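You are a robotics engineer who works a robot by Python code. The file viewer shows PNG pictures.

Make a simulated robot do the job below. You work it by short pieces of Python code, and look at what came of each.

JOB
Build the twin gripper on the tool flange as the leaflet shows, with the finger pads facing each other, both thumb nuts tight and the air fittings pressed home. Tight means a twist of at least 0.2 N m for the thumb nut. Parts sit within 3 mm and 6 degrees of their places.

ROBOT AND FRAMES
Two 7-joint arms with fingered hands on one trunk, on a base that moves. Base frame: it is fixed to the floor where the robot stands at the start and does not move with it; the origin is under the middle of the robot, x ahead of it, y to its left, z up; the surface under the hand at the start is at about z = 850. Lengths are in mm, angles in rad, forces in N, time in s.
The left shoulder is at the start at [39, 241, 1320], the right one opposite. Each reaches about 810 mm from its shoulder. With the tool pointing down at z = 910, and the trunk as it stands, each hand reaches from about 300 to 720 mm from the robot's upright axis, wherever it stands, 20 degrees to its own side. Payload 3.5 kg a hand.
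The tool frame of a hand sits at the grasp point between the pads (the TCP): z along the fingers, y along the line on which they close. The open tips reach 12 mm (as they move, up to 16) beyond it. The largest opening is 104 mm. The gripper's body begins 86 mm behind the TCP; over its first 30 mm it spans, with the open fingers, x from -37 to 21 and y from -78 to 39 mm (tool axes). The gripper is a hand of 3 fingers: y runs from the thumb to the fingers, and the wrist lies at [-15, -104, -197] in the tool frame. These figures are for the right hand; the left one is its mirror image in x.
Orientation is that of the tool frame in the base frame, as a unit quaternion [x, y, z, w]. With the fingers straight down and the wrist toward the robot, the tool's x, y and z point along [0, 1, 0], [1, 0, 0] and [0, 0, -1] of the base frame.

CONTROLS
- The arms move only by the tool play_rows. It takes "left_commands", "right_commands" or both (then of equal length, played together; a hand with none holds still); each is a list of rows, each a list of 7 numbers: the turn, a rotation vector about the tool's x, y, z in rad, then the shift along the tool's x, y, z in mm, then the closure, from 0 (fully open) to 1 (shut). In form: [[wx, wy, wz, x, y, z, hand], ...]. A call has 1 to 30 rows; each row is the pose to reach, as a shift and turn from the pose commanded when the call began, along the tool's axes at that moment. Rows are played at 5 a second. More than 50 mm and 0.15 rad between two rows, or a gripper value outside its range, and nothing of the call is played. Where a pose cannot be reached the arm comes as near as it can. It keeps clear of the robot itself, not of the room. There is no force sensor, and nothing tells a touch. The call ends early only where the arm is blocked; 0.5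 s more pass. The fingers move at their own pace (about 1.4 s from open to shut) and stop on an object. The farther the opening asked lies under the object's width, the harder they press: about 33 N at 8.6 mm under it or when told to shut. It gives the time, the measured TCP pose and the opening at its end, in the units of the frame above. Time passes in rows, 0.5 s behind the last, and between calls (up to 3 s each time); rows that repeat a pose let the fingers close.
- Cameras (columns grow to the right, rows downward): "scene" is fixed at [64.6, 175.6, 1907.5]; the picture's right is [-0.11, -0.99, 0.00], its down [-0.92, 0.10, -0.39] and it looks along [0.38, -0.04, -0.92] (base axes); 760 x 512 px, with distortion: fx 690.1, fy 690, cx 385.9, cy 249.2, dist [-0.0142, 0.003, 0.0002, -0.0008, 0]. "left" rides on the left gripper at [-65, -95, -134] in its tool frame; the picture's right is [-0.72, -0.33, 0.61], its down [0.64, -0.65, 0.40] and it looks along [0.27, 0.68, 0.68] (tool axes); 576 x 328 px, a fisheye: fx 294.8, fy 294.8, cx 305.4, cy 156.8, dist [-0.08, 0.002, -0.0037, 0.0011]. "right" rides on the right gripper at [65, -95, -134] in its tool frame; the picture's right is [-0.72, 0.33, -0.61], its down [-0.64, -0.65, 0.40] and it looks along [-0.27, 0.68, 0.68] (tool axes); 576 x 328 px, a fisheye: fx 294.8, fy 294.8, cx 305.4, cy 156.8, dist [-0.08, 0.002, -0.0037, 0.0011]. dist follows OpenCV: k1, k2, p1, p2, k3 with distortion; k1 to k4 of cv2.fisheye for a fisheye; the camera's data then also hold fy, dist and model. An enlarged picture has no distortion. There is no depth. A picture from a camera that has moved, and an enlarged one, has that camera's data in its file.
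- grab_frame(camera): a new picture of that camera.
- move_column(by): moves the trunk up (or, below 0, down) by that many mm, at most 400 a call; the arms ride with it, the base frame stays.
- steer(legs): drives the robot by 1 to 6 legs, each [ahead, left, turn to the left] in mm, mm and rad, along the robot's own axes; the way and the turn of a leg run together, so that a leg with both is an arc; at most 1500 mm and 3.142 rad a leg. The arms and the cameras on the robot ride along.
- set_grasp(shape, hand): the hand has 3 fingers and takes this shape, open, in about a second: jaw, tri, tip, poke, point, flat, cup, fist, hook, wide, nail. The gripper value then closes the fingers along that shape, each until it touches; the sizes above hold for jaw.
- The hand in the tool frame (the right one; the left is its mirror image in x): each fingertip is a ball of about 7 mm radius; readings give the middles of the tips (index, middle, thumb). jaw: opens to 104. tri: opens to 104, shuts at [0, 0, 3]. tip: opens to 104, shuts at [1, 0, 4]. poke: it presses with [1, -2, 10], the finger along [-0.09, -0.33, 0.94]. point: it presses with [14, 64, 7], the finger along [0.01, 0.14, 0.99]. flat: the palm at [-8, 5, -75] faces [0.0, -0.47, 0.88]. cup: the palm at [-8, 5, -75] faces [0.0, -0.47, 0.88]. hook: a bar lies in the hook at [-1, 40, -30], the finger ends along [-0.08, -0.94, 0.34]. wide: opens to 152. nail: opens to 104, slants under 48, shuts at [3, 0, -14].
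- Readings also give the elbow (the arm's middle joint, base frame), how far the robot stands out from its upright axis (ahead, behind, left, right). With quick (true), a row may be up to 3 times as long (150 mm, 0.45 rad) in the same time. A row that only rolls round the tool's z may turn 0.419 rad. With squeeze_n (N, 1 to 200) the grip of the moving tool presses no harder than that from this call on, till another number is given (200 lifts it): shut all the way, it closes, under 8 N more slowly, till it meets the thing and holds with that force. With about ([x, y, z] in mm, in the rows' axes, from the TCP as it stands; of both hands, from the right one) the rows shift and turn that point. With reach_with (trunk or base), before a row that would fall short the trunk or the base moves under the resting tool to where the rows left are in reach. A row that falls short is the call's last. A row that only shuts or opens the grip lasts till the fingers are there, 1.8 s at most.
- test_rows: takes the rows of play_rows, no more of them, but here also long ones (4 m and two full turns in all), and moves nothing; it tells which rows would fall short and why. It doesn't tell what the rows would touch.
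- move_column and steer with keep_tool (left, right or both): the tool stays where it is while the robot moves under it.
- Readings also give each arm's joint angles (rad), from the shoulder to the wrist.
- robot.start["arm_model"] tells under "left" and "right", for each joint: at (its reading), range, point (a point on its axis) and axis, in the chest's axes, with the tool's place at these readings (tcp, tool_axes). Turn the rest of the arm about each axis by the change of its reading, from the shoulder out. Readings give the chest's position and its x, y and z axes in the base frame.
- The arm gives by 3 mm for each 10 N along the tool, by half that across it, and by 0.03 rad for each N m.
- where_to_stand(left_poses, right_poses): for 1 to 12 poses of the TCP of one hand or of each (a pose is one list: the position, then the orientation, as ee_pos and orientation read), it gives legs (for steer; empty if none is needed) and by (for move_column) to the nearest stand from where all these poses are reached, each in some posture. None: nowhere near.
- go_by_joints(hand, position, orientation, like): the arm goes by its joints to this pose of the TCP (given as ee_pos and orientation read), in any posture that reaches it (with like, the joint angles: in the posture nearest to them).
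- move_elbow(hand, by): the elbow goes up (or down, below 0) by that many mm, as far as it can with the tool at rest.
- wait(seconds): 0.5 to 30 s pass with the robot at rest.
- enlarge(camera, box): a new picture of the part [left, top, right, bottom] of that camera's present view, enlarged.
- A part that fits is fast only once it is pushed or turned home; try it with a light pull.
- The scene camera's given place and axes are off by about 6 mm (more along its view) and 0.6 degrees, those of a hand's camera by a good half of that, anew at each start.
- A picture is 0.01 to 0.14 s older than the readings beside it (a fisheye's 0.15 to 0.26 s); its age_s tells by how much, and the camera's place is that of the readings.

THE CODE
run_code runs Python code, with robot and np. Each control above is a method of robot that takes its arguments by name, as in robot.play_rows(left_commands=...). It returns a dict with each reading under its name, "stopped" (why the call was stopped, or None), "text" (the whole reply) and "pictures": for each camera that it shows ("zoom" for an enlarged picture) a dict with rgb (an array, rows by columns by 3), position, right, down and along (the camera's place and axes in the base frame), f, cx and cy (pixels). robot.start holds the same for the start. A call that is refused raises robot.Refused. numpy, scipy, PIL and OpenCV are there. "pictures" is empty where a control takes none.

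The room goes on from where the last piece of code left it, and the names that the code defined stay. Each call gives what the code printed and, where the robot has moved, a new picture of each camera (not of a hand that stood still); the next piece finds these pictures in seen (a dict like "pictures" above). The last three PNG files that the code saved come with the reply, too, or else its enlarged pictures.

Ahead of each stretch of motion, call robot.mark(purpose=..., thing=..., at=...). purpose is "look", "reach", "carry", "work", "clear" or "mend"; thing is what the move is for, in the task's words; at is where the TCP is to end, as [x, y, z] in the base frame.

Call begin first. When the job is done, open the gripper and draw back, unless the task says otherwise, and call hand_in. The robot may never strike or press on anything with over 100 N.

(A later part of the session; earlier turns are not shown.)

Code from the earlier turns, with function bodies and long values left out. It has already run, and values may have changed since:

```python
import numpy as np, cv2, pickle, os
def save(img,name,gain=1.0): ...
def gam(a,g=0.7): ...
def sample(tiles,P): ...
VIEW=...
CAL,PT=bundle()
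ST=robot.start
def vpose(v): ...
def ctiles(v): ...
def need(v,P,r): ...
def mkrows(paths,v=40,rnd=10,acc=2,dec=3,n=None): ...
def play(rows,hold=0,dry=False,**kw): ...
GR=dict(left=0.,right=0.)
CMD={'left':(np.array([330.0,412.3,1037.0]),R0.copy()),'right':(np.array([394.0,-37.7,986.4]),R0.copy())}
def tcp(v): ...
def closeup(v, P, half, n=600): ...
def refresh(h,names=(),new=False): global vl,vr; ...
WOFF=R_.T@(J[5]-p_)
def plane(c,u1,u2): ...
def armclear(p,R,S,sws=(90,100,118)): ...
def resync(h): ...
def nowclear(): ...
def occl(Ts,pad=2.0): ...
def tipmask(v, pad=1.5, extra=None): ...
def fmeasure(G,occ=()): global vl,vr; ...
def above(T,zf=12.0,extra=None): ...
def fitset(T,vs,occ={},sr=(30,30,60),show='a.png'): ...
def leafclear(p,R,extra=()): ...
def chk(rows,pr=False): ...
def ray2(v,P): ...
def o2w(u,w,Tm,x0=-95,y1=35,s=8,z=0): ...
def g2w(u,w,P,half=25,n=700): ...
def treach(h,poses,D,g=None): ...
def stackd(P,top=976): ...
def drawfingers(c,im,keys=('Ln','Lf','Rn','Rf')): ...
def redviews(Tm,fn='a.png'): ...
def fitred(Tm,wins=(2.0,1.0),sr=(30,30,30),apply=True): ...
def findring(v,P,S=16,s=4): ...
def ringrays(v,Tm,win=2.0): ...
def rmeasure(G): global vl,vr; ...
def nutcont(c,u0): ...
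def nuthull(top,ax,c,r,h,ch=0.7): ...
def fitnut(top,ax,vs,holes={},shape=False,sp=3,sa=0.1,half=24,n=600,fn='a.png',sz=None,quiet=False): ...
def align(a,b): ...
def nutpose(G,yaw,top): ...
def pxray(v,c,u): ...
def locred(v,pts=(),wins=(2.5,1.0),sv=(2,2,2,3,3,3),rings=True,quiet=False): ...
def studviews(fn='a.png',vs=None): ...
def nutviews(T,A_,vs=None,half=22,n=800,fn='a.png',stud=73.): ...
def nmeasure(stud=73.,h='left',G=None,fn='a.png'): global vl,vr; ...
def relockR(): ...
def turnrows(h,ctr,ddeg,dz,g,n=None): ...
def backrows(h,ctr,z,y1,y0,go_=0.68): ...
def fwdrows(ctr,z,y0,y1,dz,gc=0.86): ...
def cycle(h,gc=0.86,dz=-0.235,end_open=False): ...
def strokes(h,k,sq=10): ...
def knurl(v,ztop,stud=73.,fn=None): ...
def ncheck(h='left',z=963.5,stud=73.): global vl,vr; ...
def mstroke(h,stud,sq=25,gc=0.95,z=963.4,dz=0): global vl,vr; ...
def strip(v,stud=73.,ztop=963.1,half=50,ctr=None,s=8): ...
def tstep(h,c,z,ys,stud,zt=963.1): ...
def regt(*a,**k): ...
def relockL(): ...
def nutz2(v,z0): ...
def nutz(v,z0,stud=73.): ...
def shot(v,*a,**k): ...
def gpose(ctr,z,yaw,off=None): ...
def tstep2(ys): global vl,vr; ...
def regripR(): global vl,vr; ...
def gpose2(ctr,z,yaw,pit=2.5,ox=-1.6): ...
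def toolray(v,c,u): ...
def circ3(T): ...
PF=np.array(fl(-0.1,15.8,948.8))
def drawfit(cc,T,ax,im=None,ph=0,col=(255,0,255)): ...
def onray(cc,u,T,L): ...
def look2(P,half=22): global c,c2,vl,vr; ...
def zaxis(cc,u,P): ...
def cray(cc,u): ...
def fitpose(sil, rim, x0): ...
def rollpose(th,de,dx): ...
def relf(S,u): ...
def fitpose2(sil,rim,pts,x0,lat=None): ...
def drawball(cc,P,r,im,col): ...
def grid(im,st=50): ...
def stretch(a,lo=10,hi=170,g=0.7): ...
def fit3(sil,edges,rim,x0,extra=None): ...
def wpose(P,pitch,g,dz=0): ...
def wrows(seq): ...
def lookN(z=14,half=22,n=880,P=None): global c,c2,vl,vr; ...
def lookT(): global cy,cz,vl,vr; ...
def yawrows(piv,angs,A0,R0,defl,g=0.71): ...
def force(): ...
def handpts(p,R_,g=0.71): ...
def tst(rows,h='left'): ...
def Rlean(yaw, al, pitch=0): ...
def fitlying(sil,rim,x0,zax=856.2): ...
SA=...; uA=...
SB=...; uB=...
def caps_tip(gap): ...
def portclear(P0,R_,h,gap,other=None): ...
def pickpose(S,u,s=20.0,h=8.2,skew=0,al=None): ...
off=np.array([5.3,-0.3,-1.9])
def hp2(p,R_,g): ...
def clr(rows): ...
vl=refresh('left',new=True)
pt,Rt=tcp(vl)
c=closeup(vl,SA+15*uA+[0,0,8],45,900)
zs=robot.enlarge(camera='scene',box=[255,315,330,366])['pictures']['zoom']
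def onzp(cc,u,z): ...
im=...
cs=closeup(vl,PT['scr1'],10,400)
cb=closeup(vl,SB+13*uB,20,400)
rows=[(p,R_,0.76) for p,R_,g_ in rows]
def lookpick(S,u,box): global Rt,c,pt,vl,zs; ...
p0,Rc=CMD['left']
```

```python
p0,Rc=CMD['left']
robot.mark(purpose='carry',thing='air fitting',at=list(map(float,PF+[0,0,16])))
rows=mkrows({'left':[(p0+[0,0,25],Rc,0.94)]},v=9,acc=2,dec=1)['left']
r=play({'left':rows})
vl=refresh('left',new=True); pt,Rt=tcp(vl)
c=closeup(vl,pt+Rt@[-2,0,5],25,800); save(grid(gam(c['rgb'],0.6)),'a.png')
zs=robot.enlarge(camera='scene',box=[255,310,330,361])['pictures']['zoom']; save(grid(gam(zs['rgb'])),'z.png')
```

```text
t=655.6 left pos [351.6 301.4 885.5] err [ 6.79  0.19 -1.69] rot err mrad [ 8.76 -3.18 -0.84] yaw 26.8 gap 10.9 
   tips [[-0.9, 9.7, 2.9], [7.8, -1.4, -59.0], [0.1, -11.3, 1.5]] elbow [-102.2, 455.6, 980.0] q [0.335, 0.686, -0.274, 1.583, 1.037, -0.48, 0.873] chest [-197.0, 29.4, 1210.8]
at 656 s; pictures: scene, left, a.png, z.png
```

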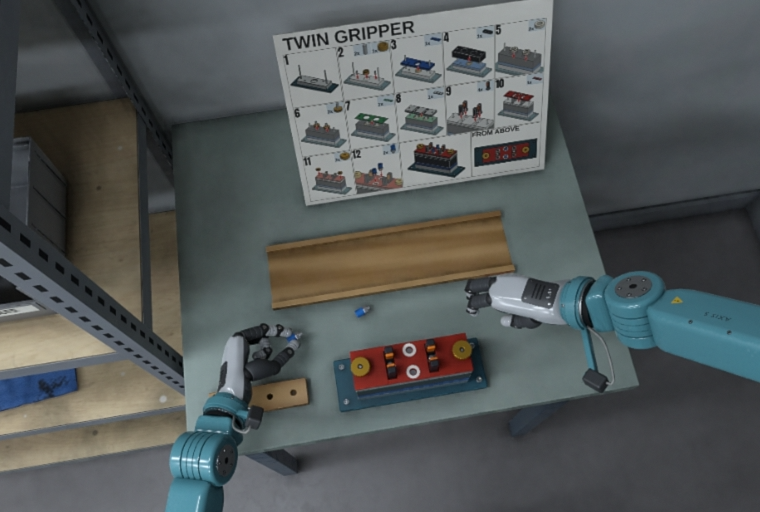

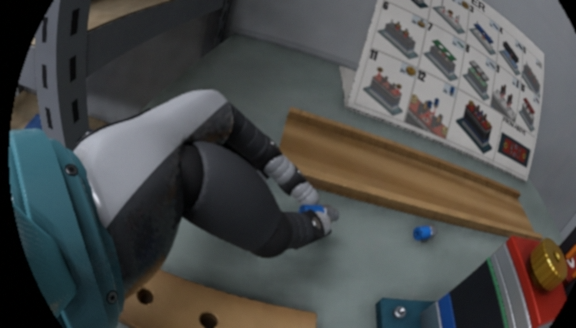

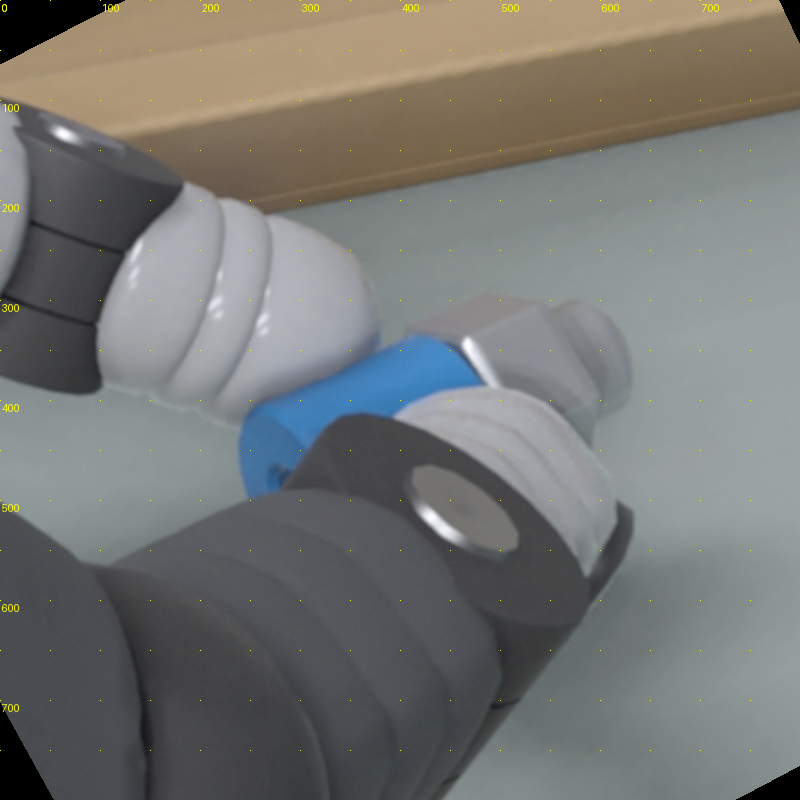

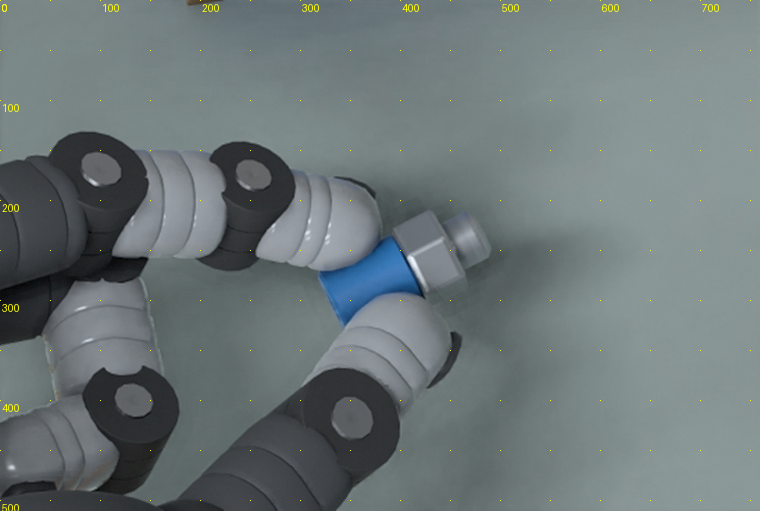

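```python
ks=[k for k in VIEW if k.startswith('L')][-3:]; print(ks); ims=[]
for k in ks:
    p_,R_=tcp(k); cc=closeup(k,p_+R_@[0,0,4],20,520); ims.append(grid(gam(cc['rgb'],0.6)))
save(np.hstack(ims),'a.png')
vr=refresh('right'); c2=closeup(vr,pt,40,600); save(gam(c2['rgb'],0.6),'b.png')
```

```text
['L384', 'L385', 'L386']
at 656 s; pictures: a.png, b.png
```

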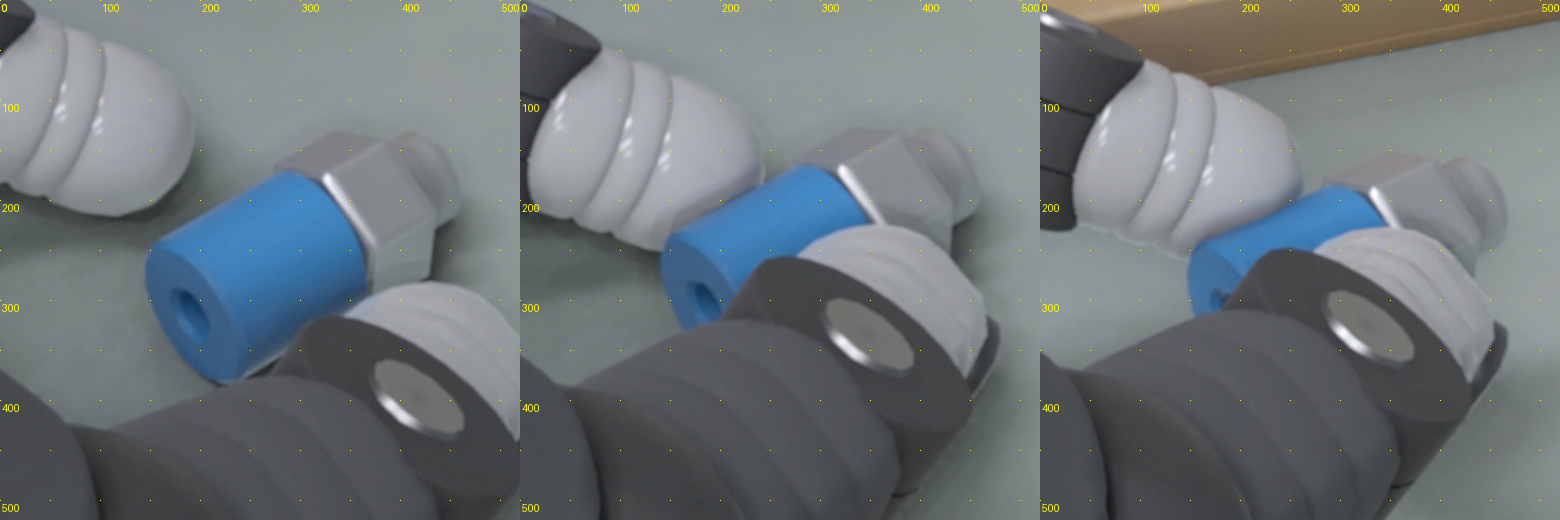

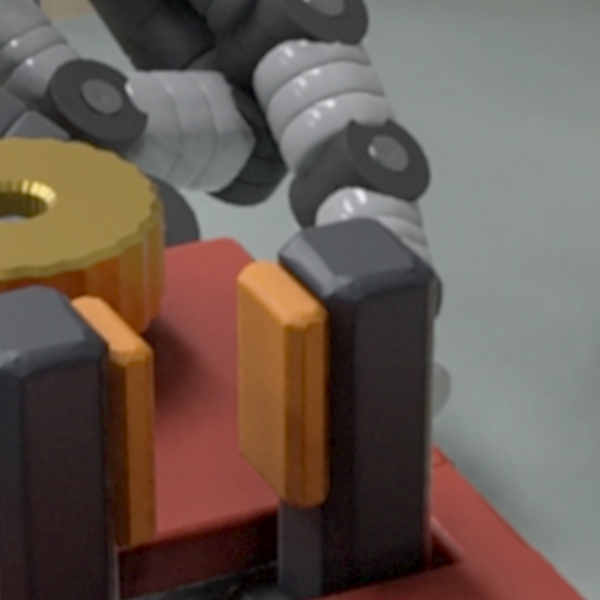

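```python
p1,Rc=CMD['left']; p0=p1-[0,0,25]
robot.mark(purpose='mend',thing='air fitting',at=[351.5,301,857.5])
rows=mkrows({'left':[(p0+[0,0,1.0],Rc,0.94)]},v=9,acc=2,dec=2)['left']+[(p0+[0,0,0.5],Rc,0.83),(p0+[-0.3,0.5,-2.3],Rc,0.83)]
r=play({'left':rows})
lookpick(SA,uA,[255,315,330,366])
```

```text
t=657.9 left pos [351.  301.8 859.7] err [ 6.49  0.09 -0.19] rot err mrad [ 3.19 -7.03  0.45] yaw 26.8 gap 16.2 
   tips [[0.6, 14.0, 3.6], [9.1, -3.7, -51.6], [-0.6, -15.9, 3.0]] elbow [-99.5, 451.9, 980.6] q [0.337, 0.675, -0.321, 1.503, 1.127, -0.401, 0.766] chest [-197.2, 29.3, 1210.8]
[350.7  302.08 856.45] [ 6.19  0.37 -3.44]
at 658 s; pictures: scene, left, a.png, z.png
```

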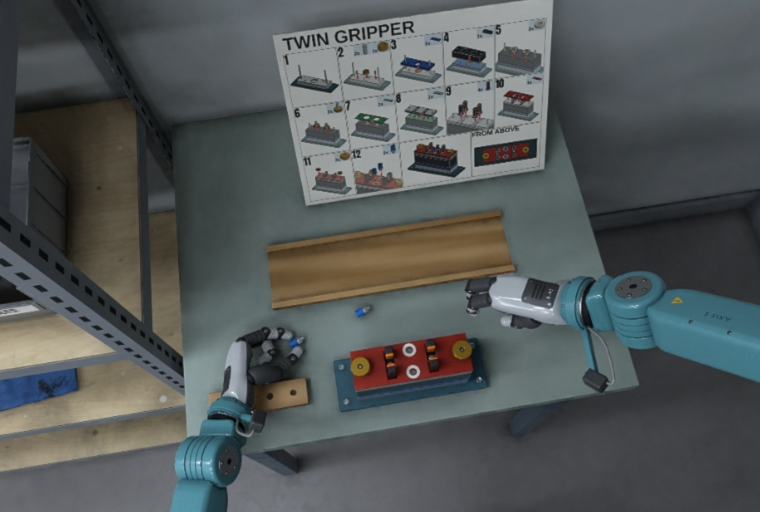

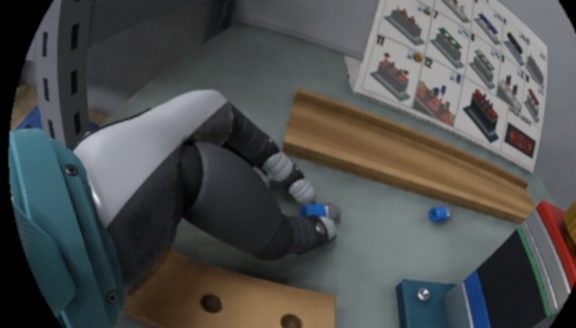

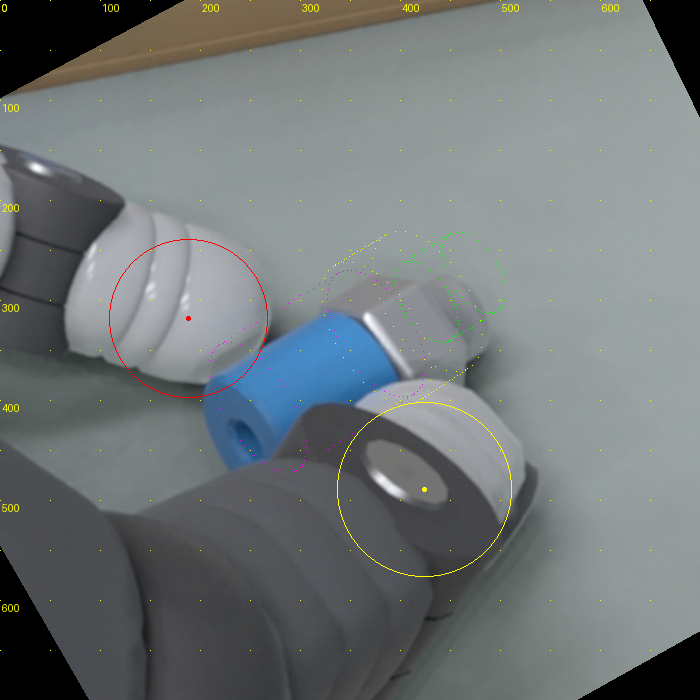

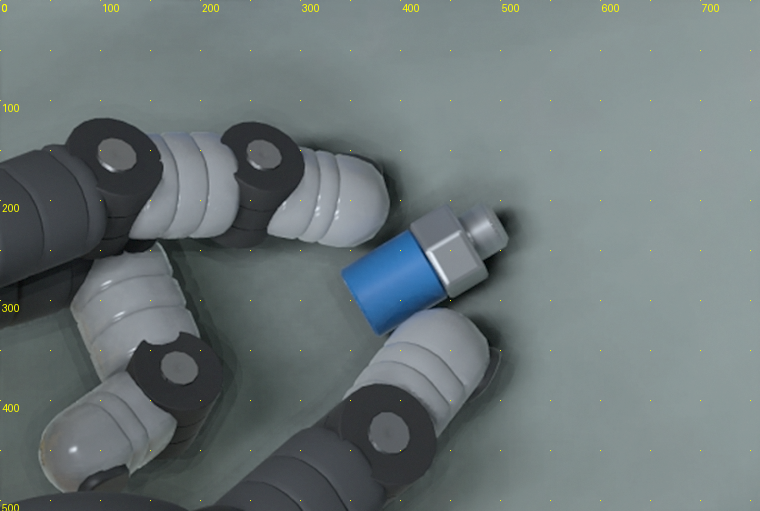

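```python
zs2=robot.enlarge(camera='scene',box=[280,295,400,415])['pictures']['zoom']; print(zs2['rgb'].shape)
im=gam(zs2['rgb'])
for k in ('scr1','scr2'): im=drawball(zs2,PT[k],4.5,im,(255,0,0))
save(grid(im),'z.png')
cs=closeup(vl,PT['scr1'],10,400); cb=closeup(vl,SB+13*uB,20,400); ca=closeup(vl,SA+18*uA,20,400)
save(np.hstack([grid(gam(x['rgb'])) for x in (cs,cb,ca)]),'b.png')
ch=closeup(vl,np.array([290,330,866.]),60,700); save(gam(ch['rgb'],0.55),'a.png')
```

```text
(511, 760, 3)
at 658 s; pictures: z.png, b.png, a.png
```

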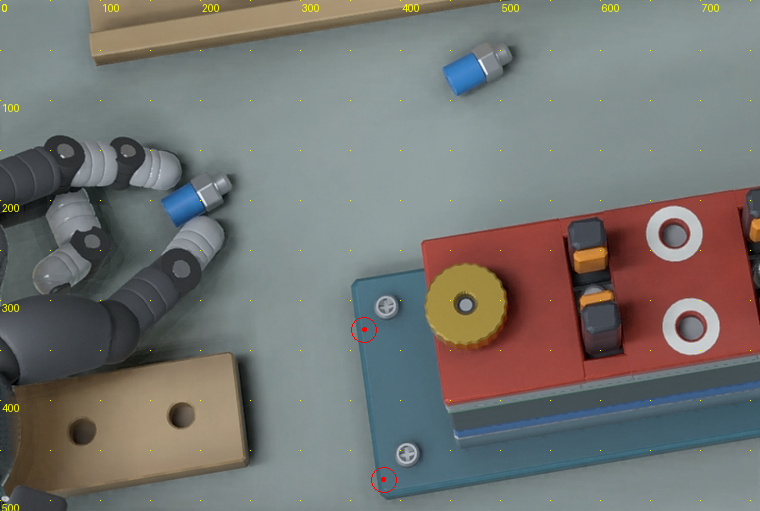

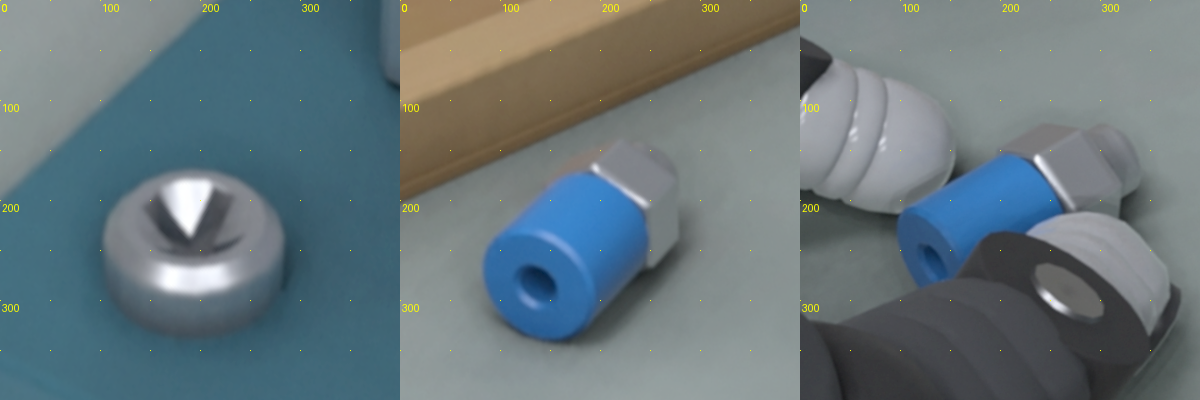

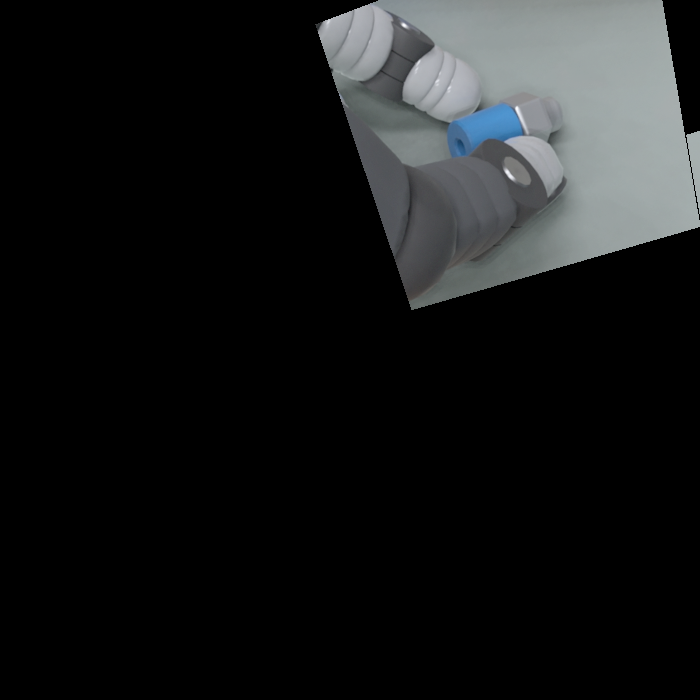

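```python
p0,Rc=CMD['left']
r=play({'left':[(p0+[0,0,1.6],Rc,0.83),(p0+[-0.3,0,1.8],Rc,0.94)]},hold=2,squeeze_n=7)
p0,Rc=CMD['left']
RI=Rlean(-2,-30)
def inspose(P,dz,R_,h=13.5): return P+[0,0,h+dz]-R_@[-0.4,-0.8,2.3]-off
pI=inspose(PF,14,RI); print(pI)
wps=[(p0+[0,0,22],Rc,0.94),(np.array([343,285,940.]),Rlean(20,25),0.94),(np.array([325,215,1012.]),Rlean(8,-12),0.94),(pI+[3,6,40],RI,0.94),(pI+[0,0,18],RI,0.94),(pI,RI,0.94)]
rows=mkrows({'left':wps},v=26,rnd=12,acc=3,dec=3)['left']; print(len(rows),chk(rows)); print(clr(rows)); print(tst(rows[:30]))
```

```text
t=659.3 left pos [350.6 301.5 860.1] err [ 6.39 -0.21 -1.59] rot err mrad [ 7.   -4.13  1.16] yaw 26.8 gap 8.8 
   tips [[-0.6, 9.9, 4.1], [9.1, -3.7, -51.6], [-0.7, -13.6, 3.4]] elbow [-99.4, 453.0, 978.2] q [0.333, 0.675, -0.316, 1.511, 1.115, -0.408, 0.777] chest [-197.1, 29.4, 1210.8]
[293.65 122.02 980.39]
25 (25, np.float64(399.0), np.float64(455.0), np.float64(136.0), np.float64(210.0))
[(86, 5, 13), (85, 16, 22), (84, 27, 30), (81, 35, 37), (78, 43, 44), (75, 50, 52), (72, 58, 60), (70, 65, 67), (67, 73, 73), (61, 81, 80), (52, 90, 87), (44, 99, 95), (37, 108, 104), (34, 117, 114), (32, 126, 124), (31, 135, 134), (34, 144, 145), (38, 150, 156), (39, 152, 166), (40, 154, 179), (31, 156, 193), (26, 152, 201), (9, 135, 194), (-4, 122, 187), (-7, 118, 185)]
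every row is in reach
left fingertips at the last pose, as now bent (base frame): [[309.0, 122.0, 974.0], [294.0, 103.0, 1028.0], [286.0, 123.0, 975.0]]
at 659 s; pictures: scene, left
```

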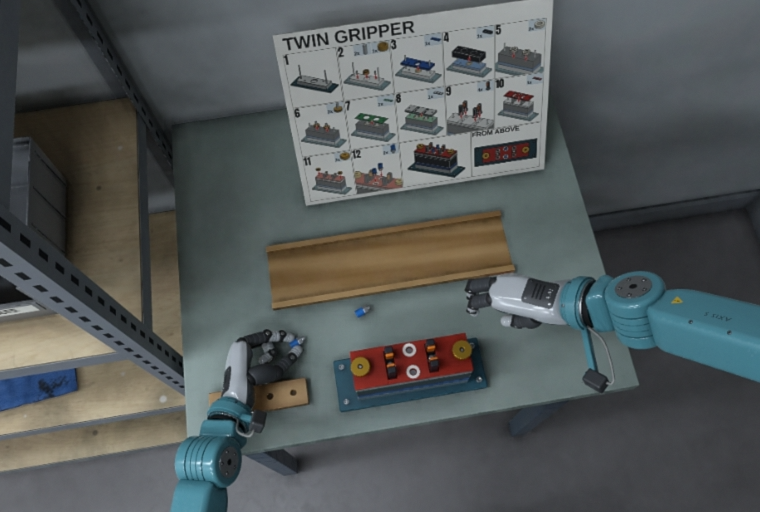

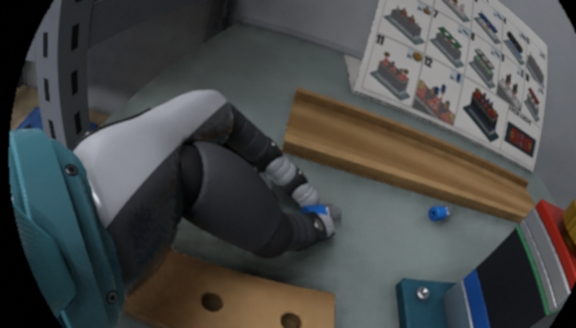

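```python
vl=refresh('left',new=True); k0=vl
robot.mark(purpose='carry',thing='air fitting',at=list(map(float,PF+[0,0,16])))
rest=rows[7:]
r=play({'left':rows[:7]})
vl=refresh('left',new=True); ims=[]
def toolclose(k,P=(0,0,4),half=20,n=600):
    # close-up that is fixed in the tool frame
    p_,R_=tcp(k); P=p_+R_@np.array(P,float); need(k,P,half); pos,R=vpose(k); al=P-pos; D=np.linalg.norm(al); al/=D
    up=R_@[0.866,0,-0.5]; rt=np.cross(al,up); rt/=np.linalg.norm(rt); dn=np.cross(al,rt); f=n/2/half*D
    uu=(np.arange(n)-n/2)/f; U,Vv=np.meshgrid(uu,uu)
    img=np.clip(sample(ctiles(k),pos+D*(al+U[...,None]*rt+Vv[...,None]*dn)),0,255).astype(np.uint8)
    return dict(rgb=img,position=pos,right=rt,down=dn,along=al,f=f,cx=n/2,cy=n/2)
save(np.hstack([grid(gam(toolclose(k)['rgb'],0.6)) for k in (ks[-1],vl)]),'a.png')
```

```text
t=661.1 left pos [350.2 291.4 918.3] err [ 6.76  0.27 -1.04] rot err mrad [ 4.07 -6.   -2.49] yaw 22.5 gap 4.6 
   tips [[-0.6, 9.9, 4.1], [9.7, -4.6, -47.2], [0.5, -10.8, 3.4]] elbow [-58.4, 459.9, 1005.7] q [0.527, 0.717, -0.353, 1.749, 0.712, -0.96, 1.033] chest [-196.9, 29.2, 1210.8]
at 661 s; pictures: scene, left, a.png
```

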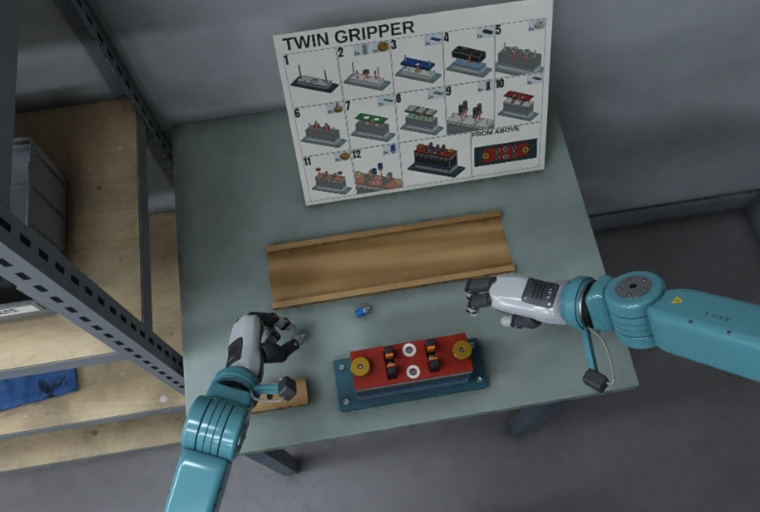

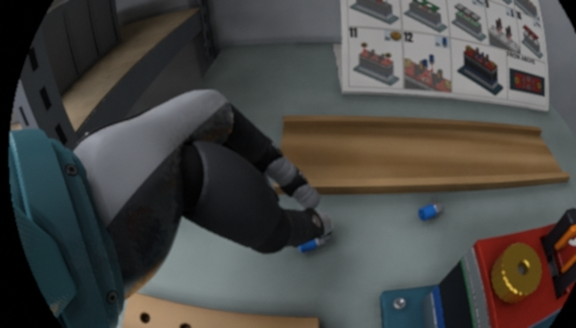

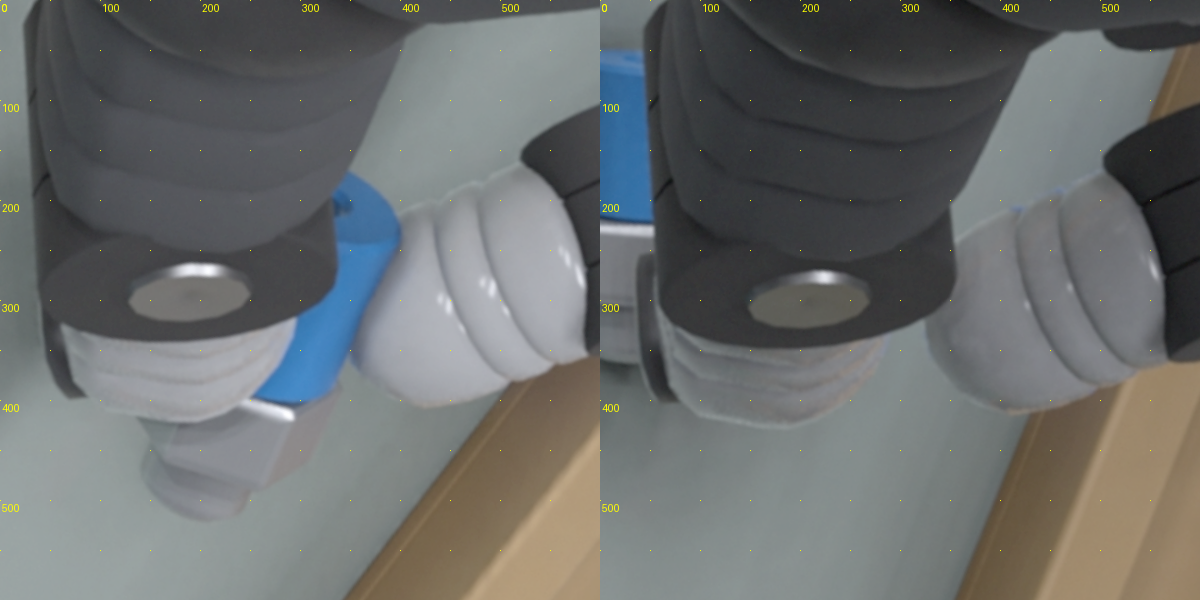

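```python
c=closeup(vl,np.array([350,295,856.]),35,800); save(grid(gam(c['rgb'],0.6)),'a.png')
zs=robot.enlarge(camera='scene',box=[255,315,330,366])['pictures']['zoom']; save(grid(gam(zs['rgb'])),'z.png')
```

```text
at 661 s; pictures: a.png, z.png
```

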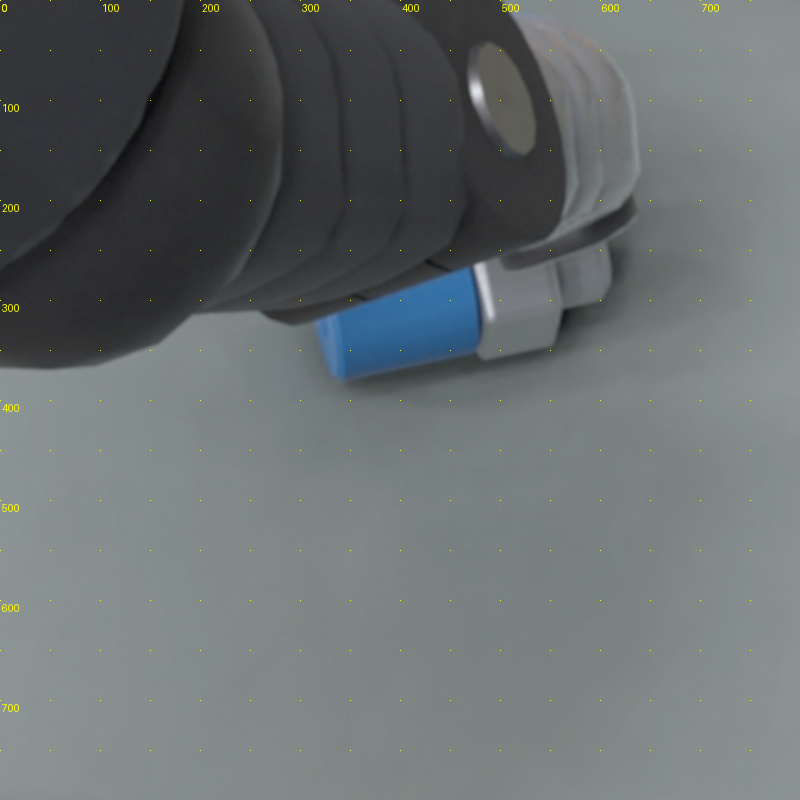

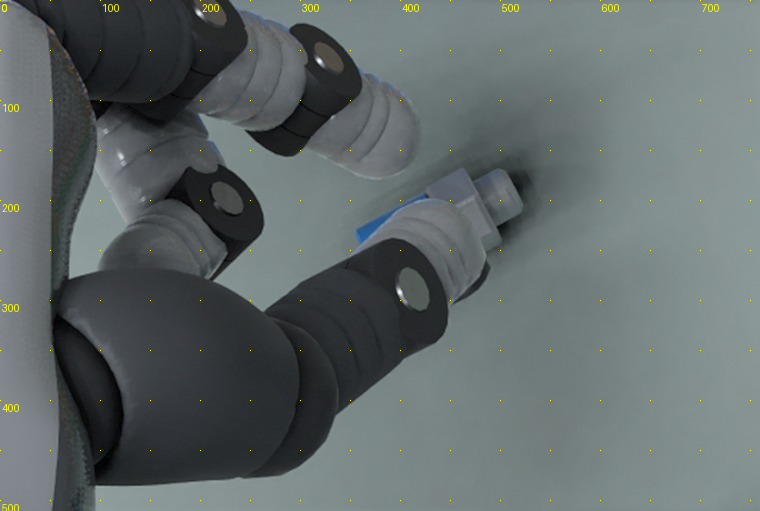

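```python
SA,uA=fitlying([(c,(345,378),6),(c,(470,355),6)],[(c,(611,275),0,3.4),(c,(326,328),25.5,0.001),(c,(480,320),12,5.9)],[364,280,117])
HH={1:np.array([272.9,303,863.5]),2:np.array([271,339,863.5]),3:np.array([269.1,375,863.5]),4:np.array([267.2,411,863.5])}
def path_test(ps,g=0.9):
    rows=mkrows({'left':[(p,R_,g) for p,R_ in ps]},v=45,rnd=10,acc=2,dec=2)['left']
    sub=rows[::2]+[rows[-1]]
    return rows,tst(sub[:30]).split('\n')[0][:260]
for hn in (2,3):
  for psi in (-90,-65,-45,-25):
    R_=Rlean(psi,-75); P=HH[hn]+[0,0,14]-R_@[0,0,-5]
    rows,t=path_test([(np.array([340,300,930.]),Rlean(15,0)),(P+[0,0,50],R_),(P,R_)])
    print(hn,psi,len(rows),chk(rows)[1:4],clr(rows[-1:]),'wrist',(P+R_@WOFF).round(),'cam',(P+R_@[-65,-95,-134]).round(),t)
```

```text
[366.38 279.26 112.  ] [-0.58 -0.13  0.23  0.75  0.42]
2 -90 22 (np.float64(341.0), np.float64(417.0), np.float64(140.0)) [(87, -34, 2)] wrist [ 89. 443. 942.] cam [130. 434. 848.] every row is in reach
2 -65 20 (np.float64(327.0), np.float64(417.0), np.float64(140.0)) [(71, -34, 2)] wrist [ 62. 357. 942.] cam [103. 365. 848.] every row is in reach
2 -45 19 (np.float64(328.0), np.float64(416.0), np.float64(140.0)) [(37, -34, 2)] wrist [ 69. 284. 942.] cam [104. 306. 848.] every row is in reach
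2 -25 18 (np.float64(356.0), np.float64(417.0), np.float64(140.0)) [(14, -34, 2)] wrist [ 99. 218. 942.] cam [125. 251. 848.] every row is in reach
3 -90 22 (np.float64(344.0), np.float64(430.0), np.float64(140.0)) [(123, -34, 2)] wrist [ 87. 479. 942.] cam [128. 470. 848.] every row is in reach
3 -65 20 (np.float64(331.0), np.float64(417.0), np.float64(140.0)) [(104, -34, 2)] wrist [ 60. 393. 942.] cam [101. 401. 848.] every row is in reach
3 -45 19 (np.float64(329.0), np.float64(416.0), np.float64(140.0)) [(68, -34, 2)] wrist [ 67. 320. 942.] cam [102. 342. 848.] every row is in reach
3 -25 18 (np.float64(351.0), np.float64(417.0), np.float64(140.0)) [(50, -34, 2)] wrist [ 98. 254. 942.] cam [123. 287. 848.] every row is in reach
at 661 s; pictures: scene
```

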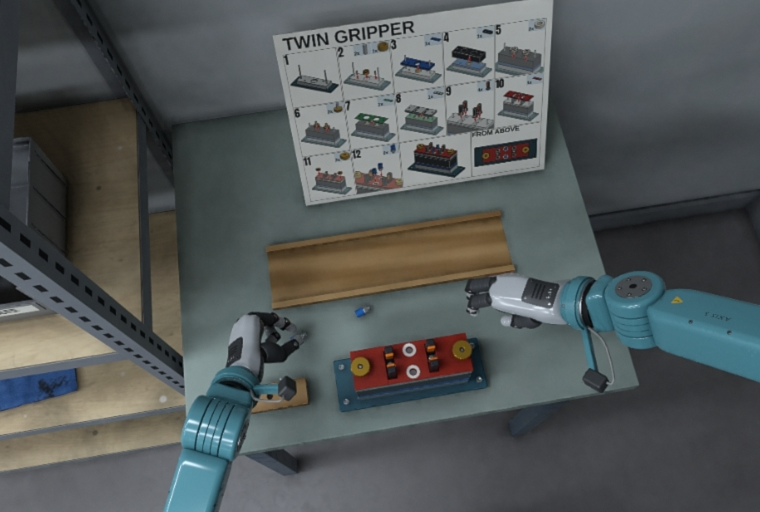

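```python
SA=np.array([365.3,278.5,856.2]); uA=np.array([np.cos(np.radians(117)),np.sin(np.radians(117)),0])
def setgrasp(h,shape):
    r=robot.set_grasp(shape=shape,hand=h)
    for k_,v_ in r.items():
        if k_ not in('pictures','text'): ST[k_]=v_
    GR[h]=0.0; print(r['stopped'],ST[h+'_fingertips'],ST[h+'_finger_gap'])
off=np.array([6.3,-0.1,-2.3])
RN=Rlean(27,15); Pp=SA+19*uA; Pp[2]=876
hov=Pp-RN@[-1.5,0,-3]-off
robot.mark(purpose='mend',thing='air fitting',at=[float(Pp[0]),float(Pp[1]),853.0])
setgrasp('left','nail')
rows=mkrows({'left':[(hov+[0,0,14],RN,0.76),(hov,RN,0.76)]},v=14,rnd=5,acc=2,dec=2)['left']; rows=[(p,R_,0.76) for p,R_,g_ in rows]; print(len(rows),chk(rows))
r=play({'left':rows},hold=1)
lookpick(SA,uA,[255,315,330,366])
c=closeup(vl,SA+15*uA+[0,0,12],40,800); im=drawfit(c,SA+25.5*uA,-uA)
for tp,col in zip(ST['left_fingertips'],((255,0,0),(0,255,255),(255,255,0))): im=drawball(c,pt+Rt@np.array(tp),7,im,col)
save(grid(im),'a.png')
```

```text
None [[0.8, 56.4, 3.0], [9.7, -4.6, -47.2], [0.1, -58.0, 1.3]] 91.6
12 (12, np.float64(412.0), np.float64(431.0), np.float64(140.0), np.float64(198.0))
t=665.0 left pos [358.  294.6 873.9] err [ 7.93 -1.53 -1.11] rot err mrad [-0.23 -1.61 -1.86] yaw 27.0 gap 25.0 
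   tips [[-1.8, 20.2, -13.6], [9.7, -4.6, -47.2], [-3.4, -19.8, -14.8]] elbow [-10.5, 428.2, 1008.1] q [0.716, 0.606, -0.583, 1.642, 0.384, -1.281, 1.101] chest [-197.0, 29.5, 1210.4]
[356.86 295.8  872.24] [ 6.8  -0.33 -2.78]
at 665 s; pictures: scene, left, z.png, a.png
```

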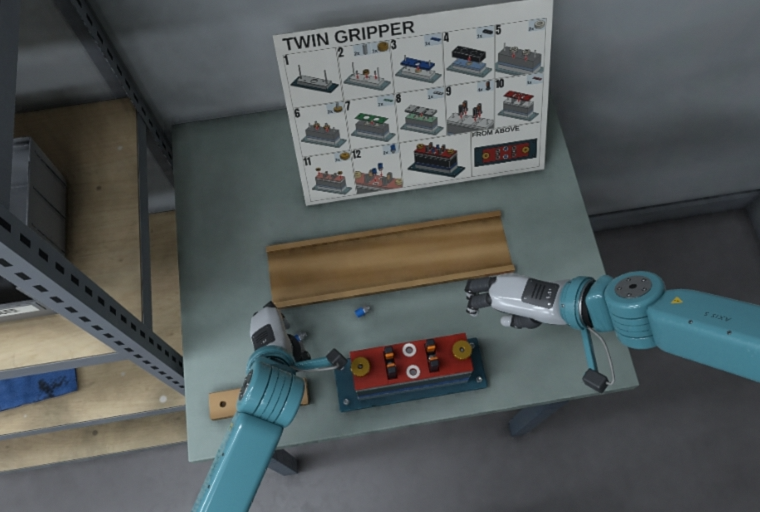

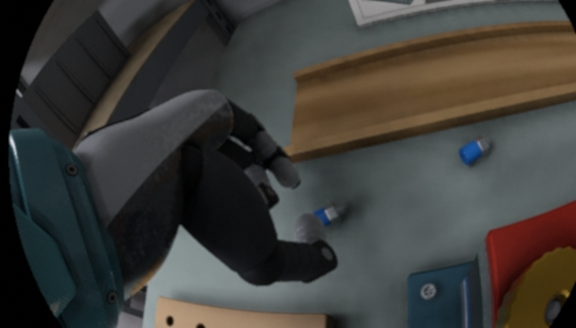

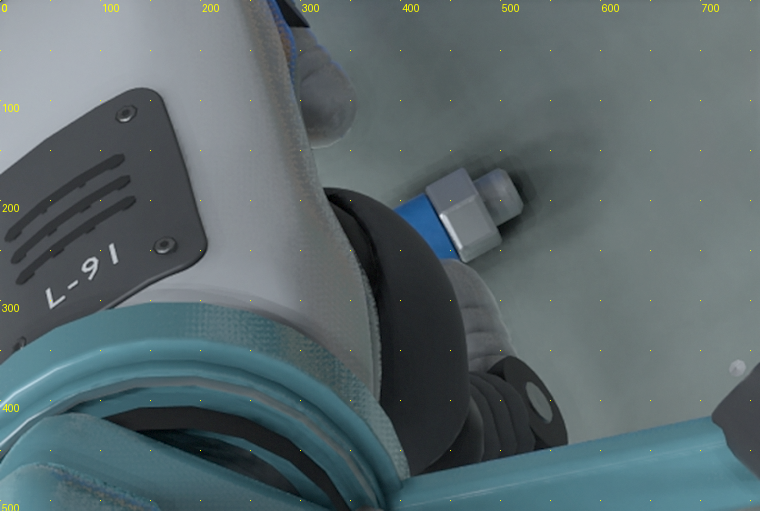

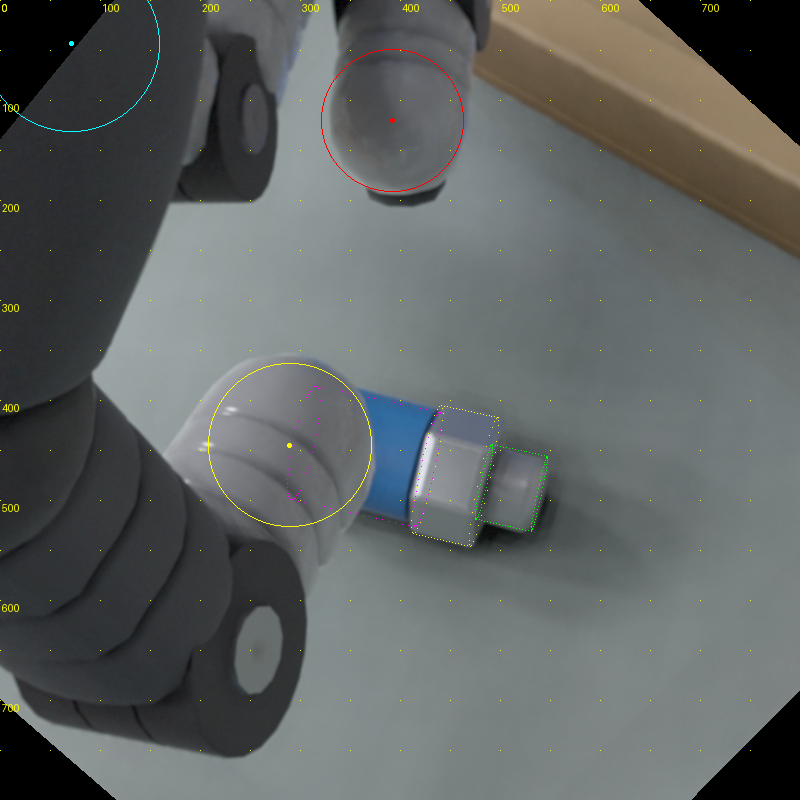

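```python
p0,Rc=CMD['left']
rows=mkrows({'left':[(p0+[0.3,-1.2,-29.5],Rc,0.76)]},v=10,acc=2,dec=3)['left']
r=play({'left':rows})
lookpick(SA,uA,[255,315,330,366])
```

```text
t=666.3 left pos [356.4 294.4 843.6] err [ 6.03 -0.53 -1.91] rot err mrad [-0.23 -1.61 -1.86] yaw 27.0 gap 25.0 
   tips [[-1.8, 20.2, -13.6], [9.7, -4.6, -47.2], [-3.4, -19.8, -14.8]] elbow [-20.4, 421.8, 998.4] q [0.677, 0.585, -0.593, 1.588, 0.347, -1.206, 1.107] chest [-196.9, 29.4, 1210.4]
[356.71 294.25 842.3 ] [ 6.34 -0.67 -3.22]
at 666 s; pictures: scene, left, a.png, z.png
```

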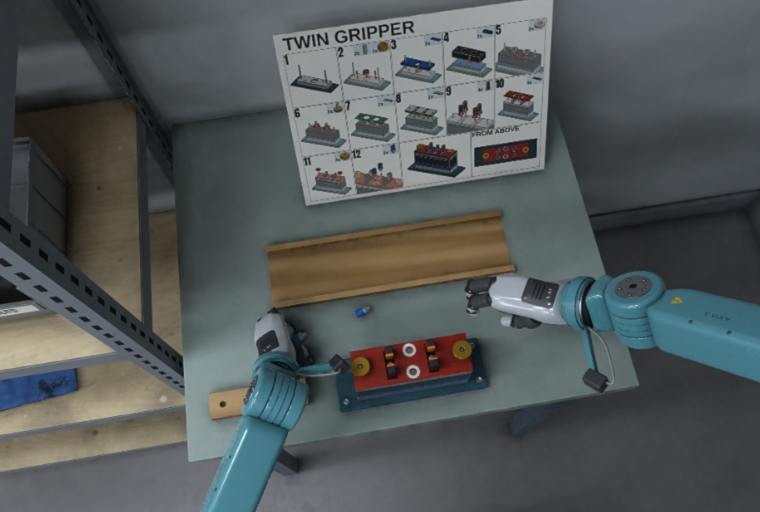

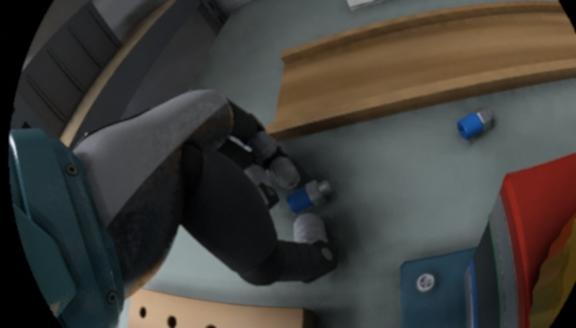

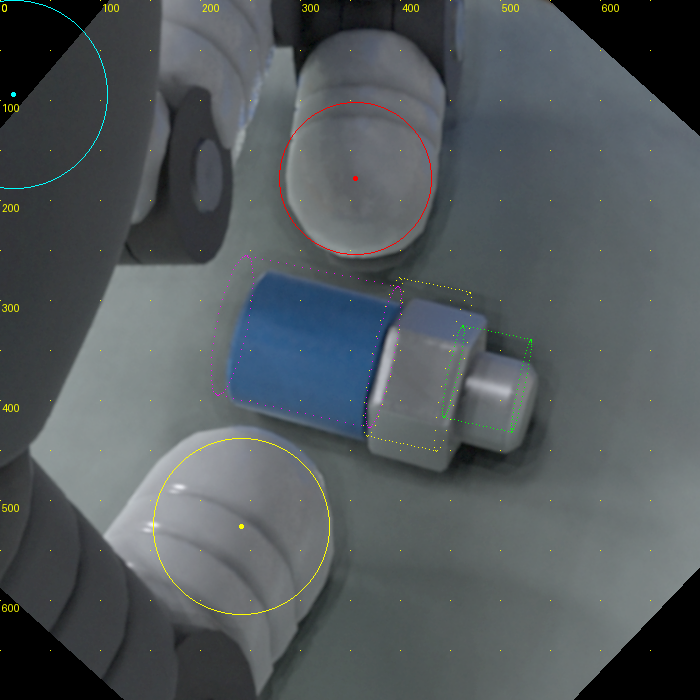

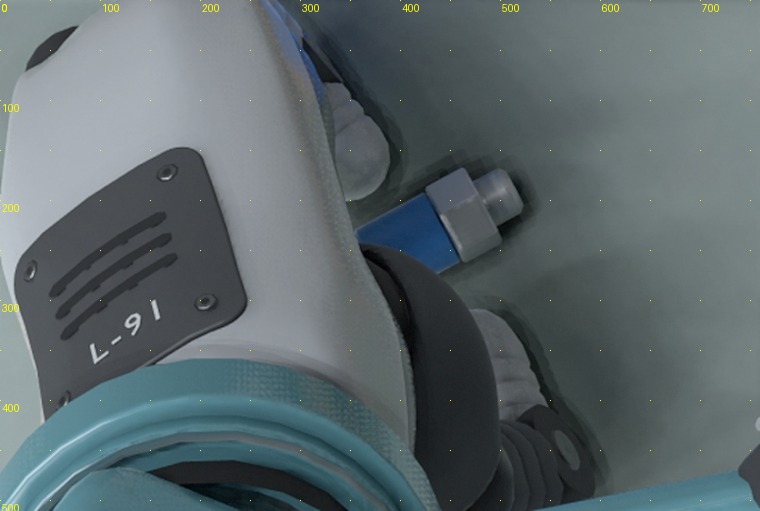

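```python
p0,Rc=CMD['left']
r=play({'left':[(p0+[0,0,-1.3],Rc,0.76),(p0+[0,0,-1.3],Rc,1.0)]},hold=1,squeeze_n=5)
lookpick(SA,uA,[255,315,330,366])
```

```text
t=668.2 left pos [356.3 294.5 844.2] err [ 5.93 -0.43 -0.01] rot err mrad [-0.23 -1.61 -1.86] yaw 27.0 gap 7.7 
   tips [[-3.2, 9.5, -14.0], [9.2, -3.9, -54.5], [-2.7, -13.0, -16.2]] elbow [-17.7, 423.3, 998.3] q [0.675, 0.585, -0.593, 1.587, 0.346, -1.204, 1.107] chest [-197.1, 29.4, 1210.4]
[356.02 295.02 842.62] [ 5.65  0.09 -1.59]
at 668 s; pictures: scene, left, a.png, z.png
```

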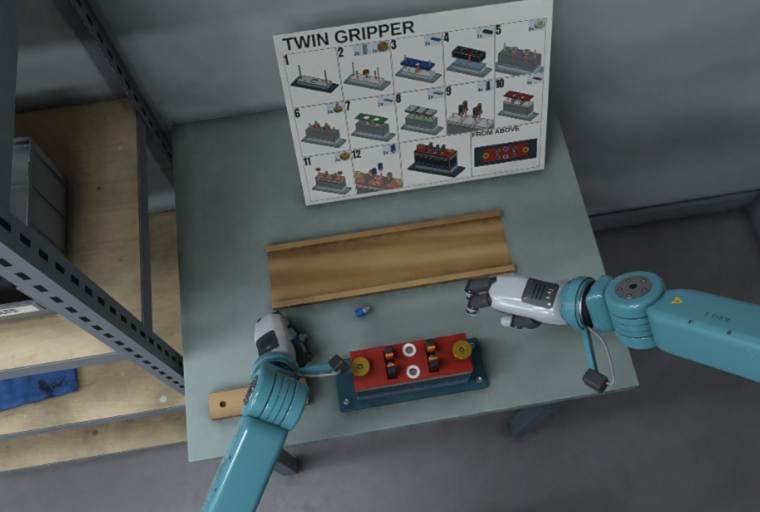

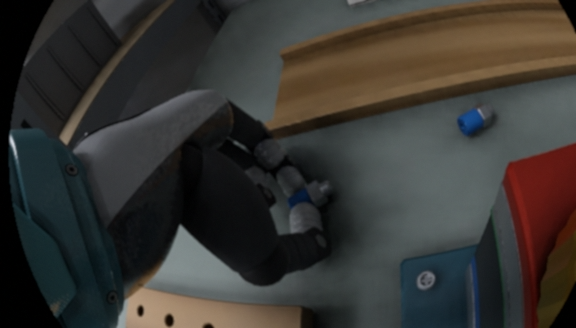

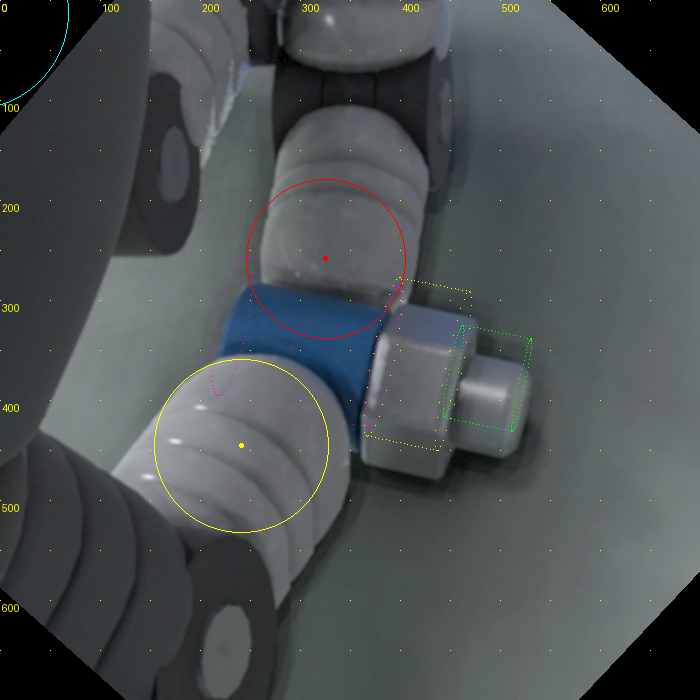

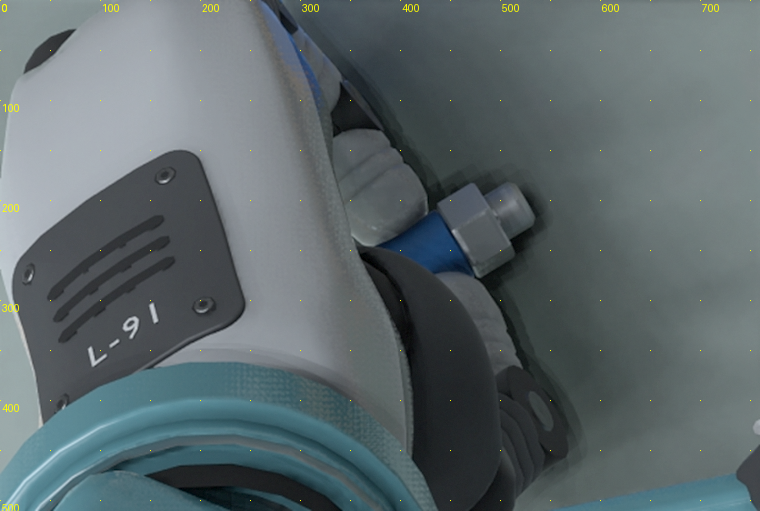

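```python
p0,Rc=CMD['left']; k0=vl
robot.mark(purpose='mend',thing='air fitting',at=list(map(float,HH[2]+[0,0,10])))
r=play({'left':[(p0+[0,0,4],Rc,1.0),(p0+[0,0,10],Rc,1.0),(p0+[0,0,15],Rc,1.0)]})
vl=refresh('left',new=True); k1=vl; im1=toolclose(k1,(-3,0,-12))['rgb']; print(ST['left_fingertips'])
r=play({'left':[(p0+[0,0,16+2*i],Rc,1.0) for i in range(1,6)]})
vl=refresh('left',new=True); im2=toolclose(vl,(-3,0,-12))['rgb']
save(np.hstack([grid(gam(x,0.6)) for x in (toolclose(k0,(-3,0,-12))['rgb'],im1,im2)]),'a.png')
```

```text
t=669.2 left pos [357.5 294.7 857.8] err [ 7.13 -0.23 -1.41] rot err mrad [-0.23 -1.61 -1.86] yaw 27.0 gap 7.4 
   tips [[-3.3, 8.9, -14.4], [8.7, -3.8, -57.0], [-2.7, -13.0, -16.2]] elbow [-15.1, 425.6, 1002.4] q [0.693, 0.592, -0.583, 1.616, 0.361, -1.244, 1.101] chest [-196.9, 29.4, 1210.4]
[[-3.3, 8.9, -14.4], [8.7, -3.8, -57.0], [-2.7, -13.0, -16.2]]
t=670.4 left pos [356.4 294.9 867.5] err [ 6.03 -0.03 -2.71] rot err mrad [-0.23 -1.61 -1.86] yaw 27.0 gap 7.4 
   tips [[-3.3, 8.9, -14.4], [8.7, -3.8, -57.0], [-2.7, -13.0, -16.2]] elbow [-10.9, 427.5, 1002.8] q [0.705, 0.597, -0.576, 1.635, 0.372, -1.271, 1.098] chest [-196.9, 29.4, 1210.4]
at 670 s; pictures: scene, left, a.png
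```

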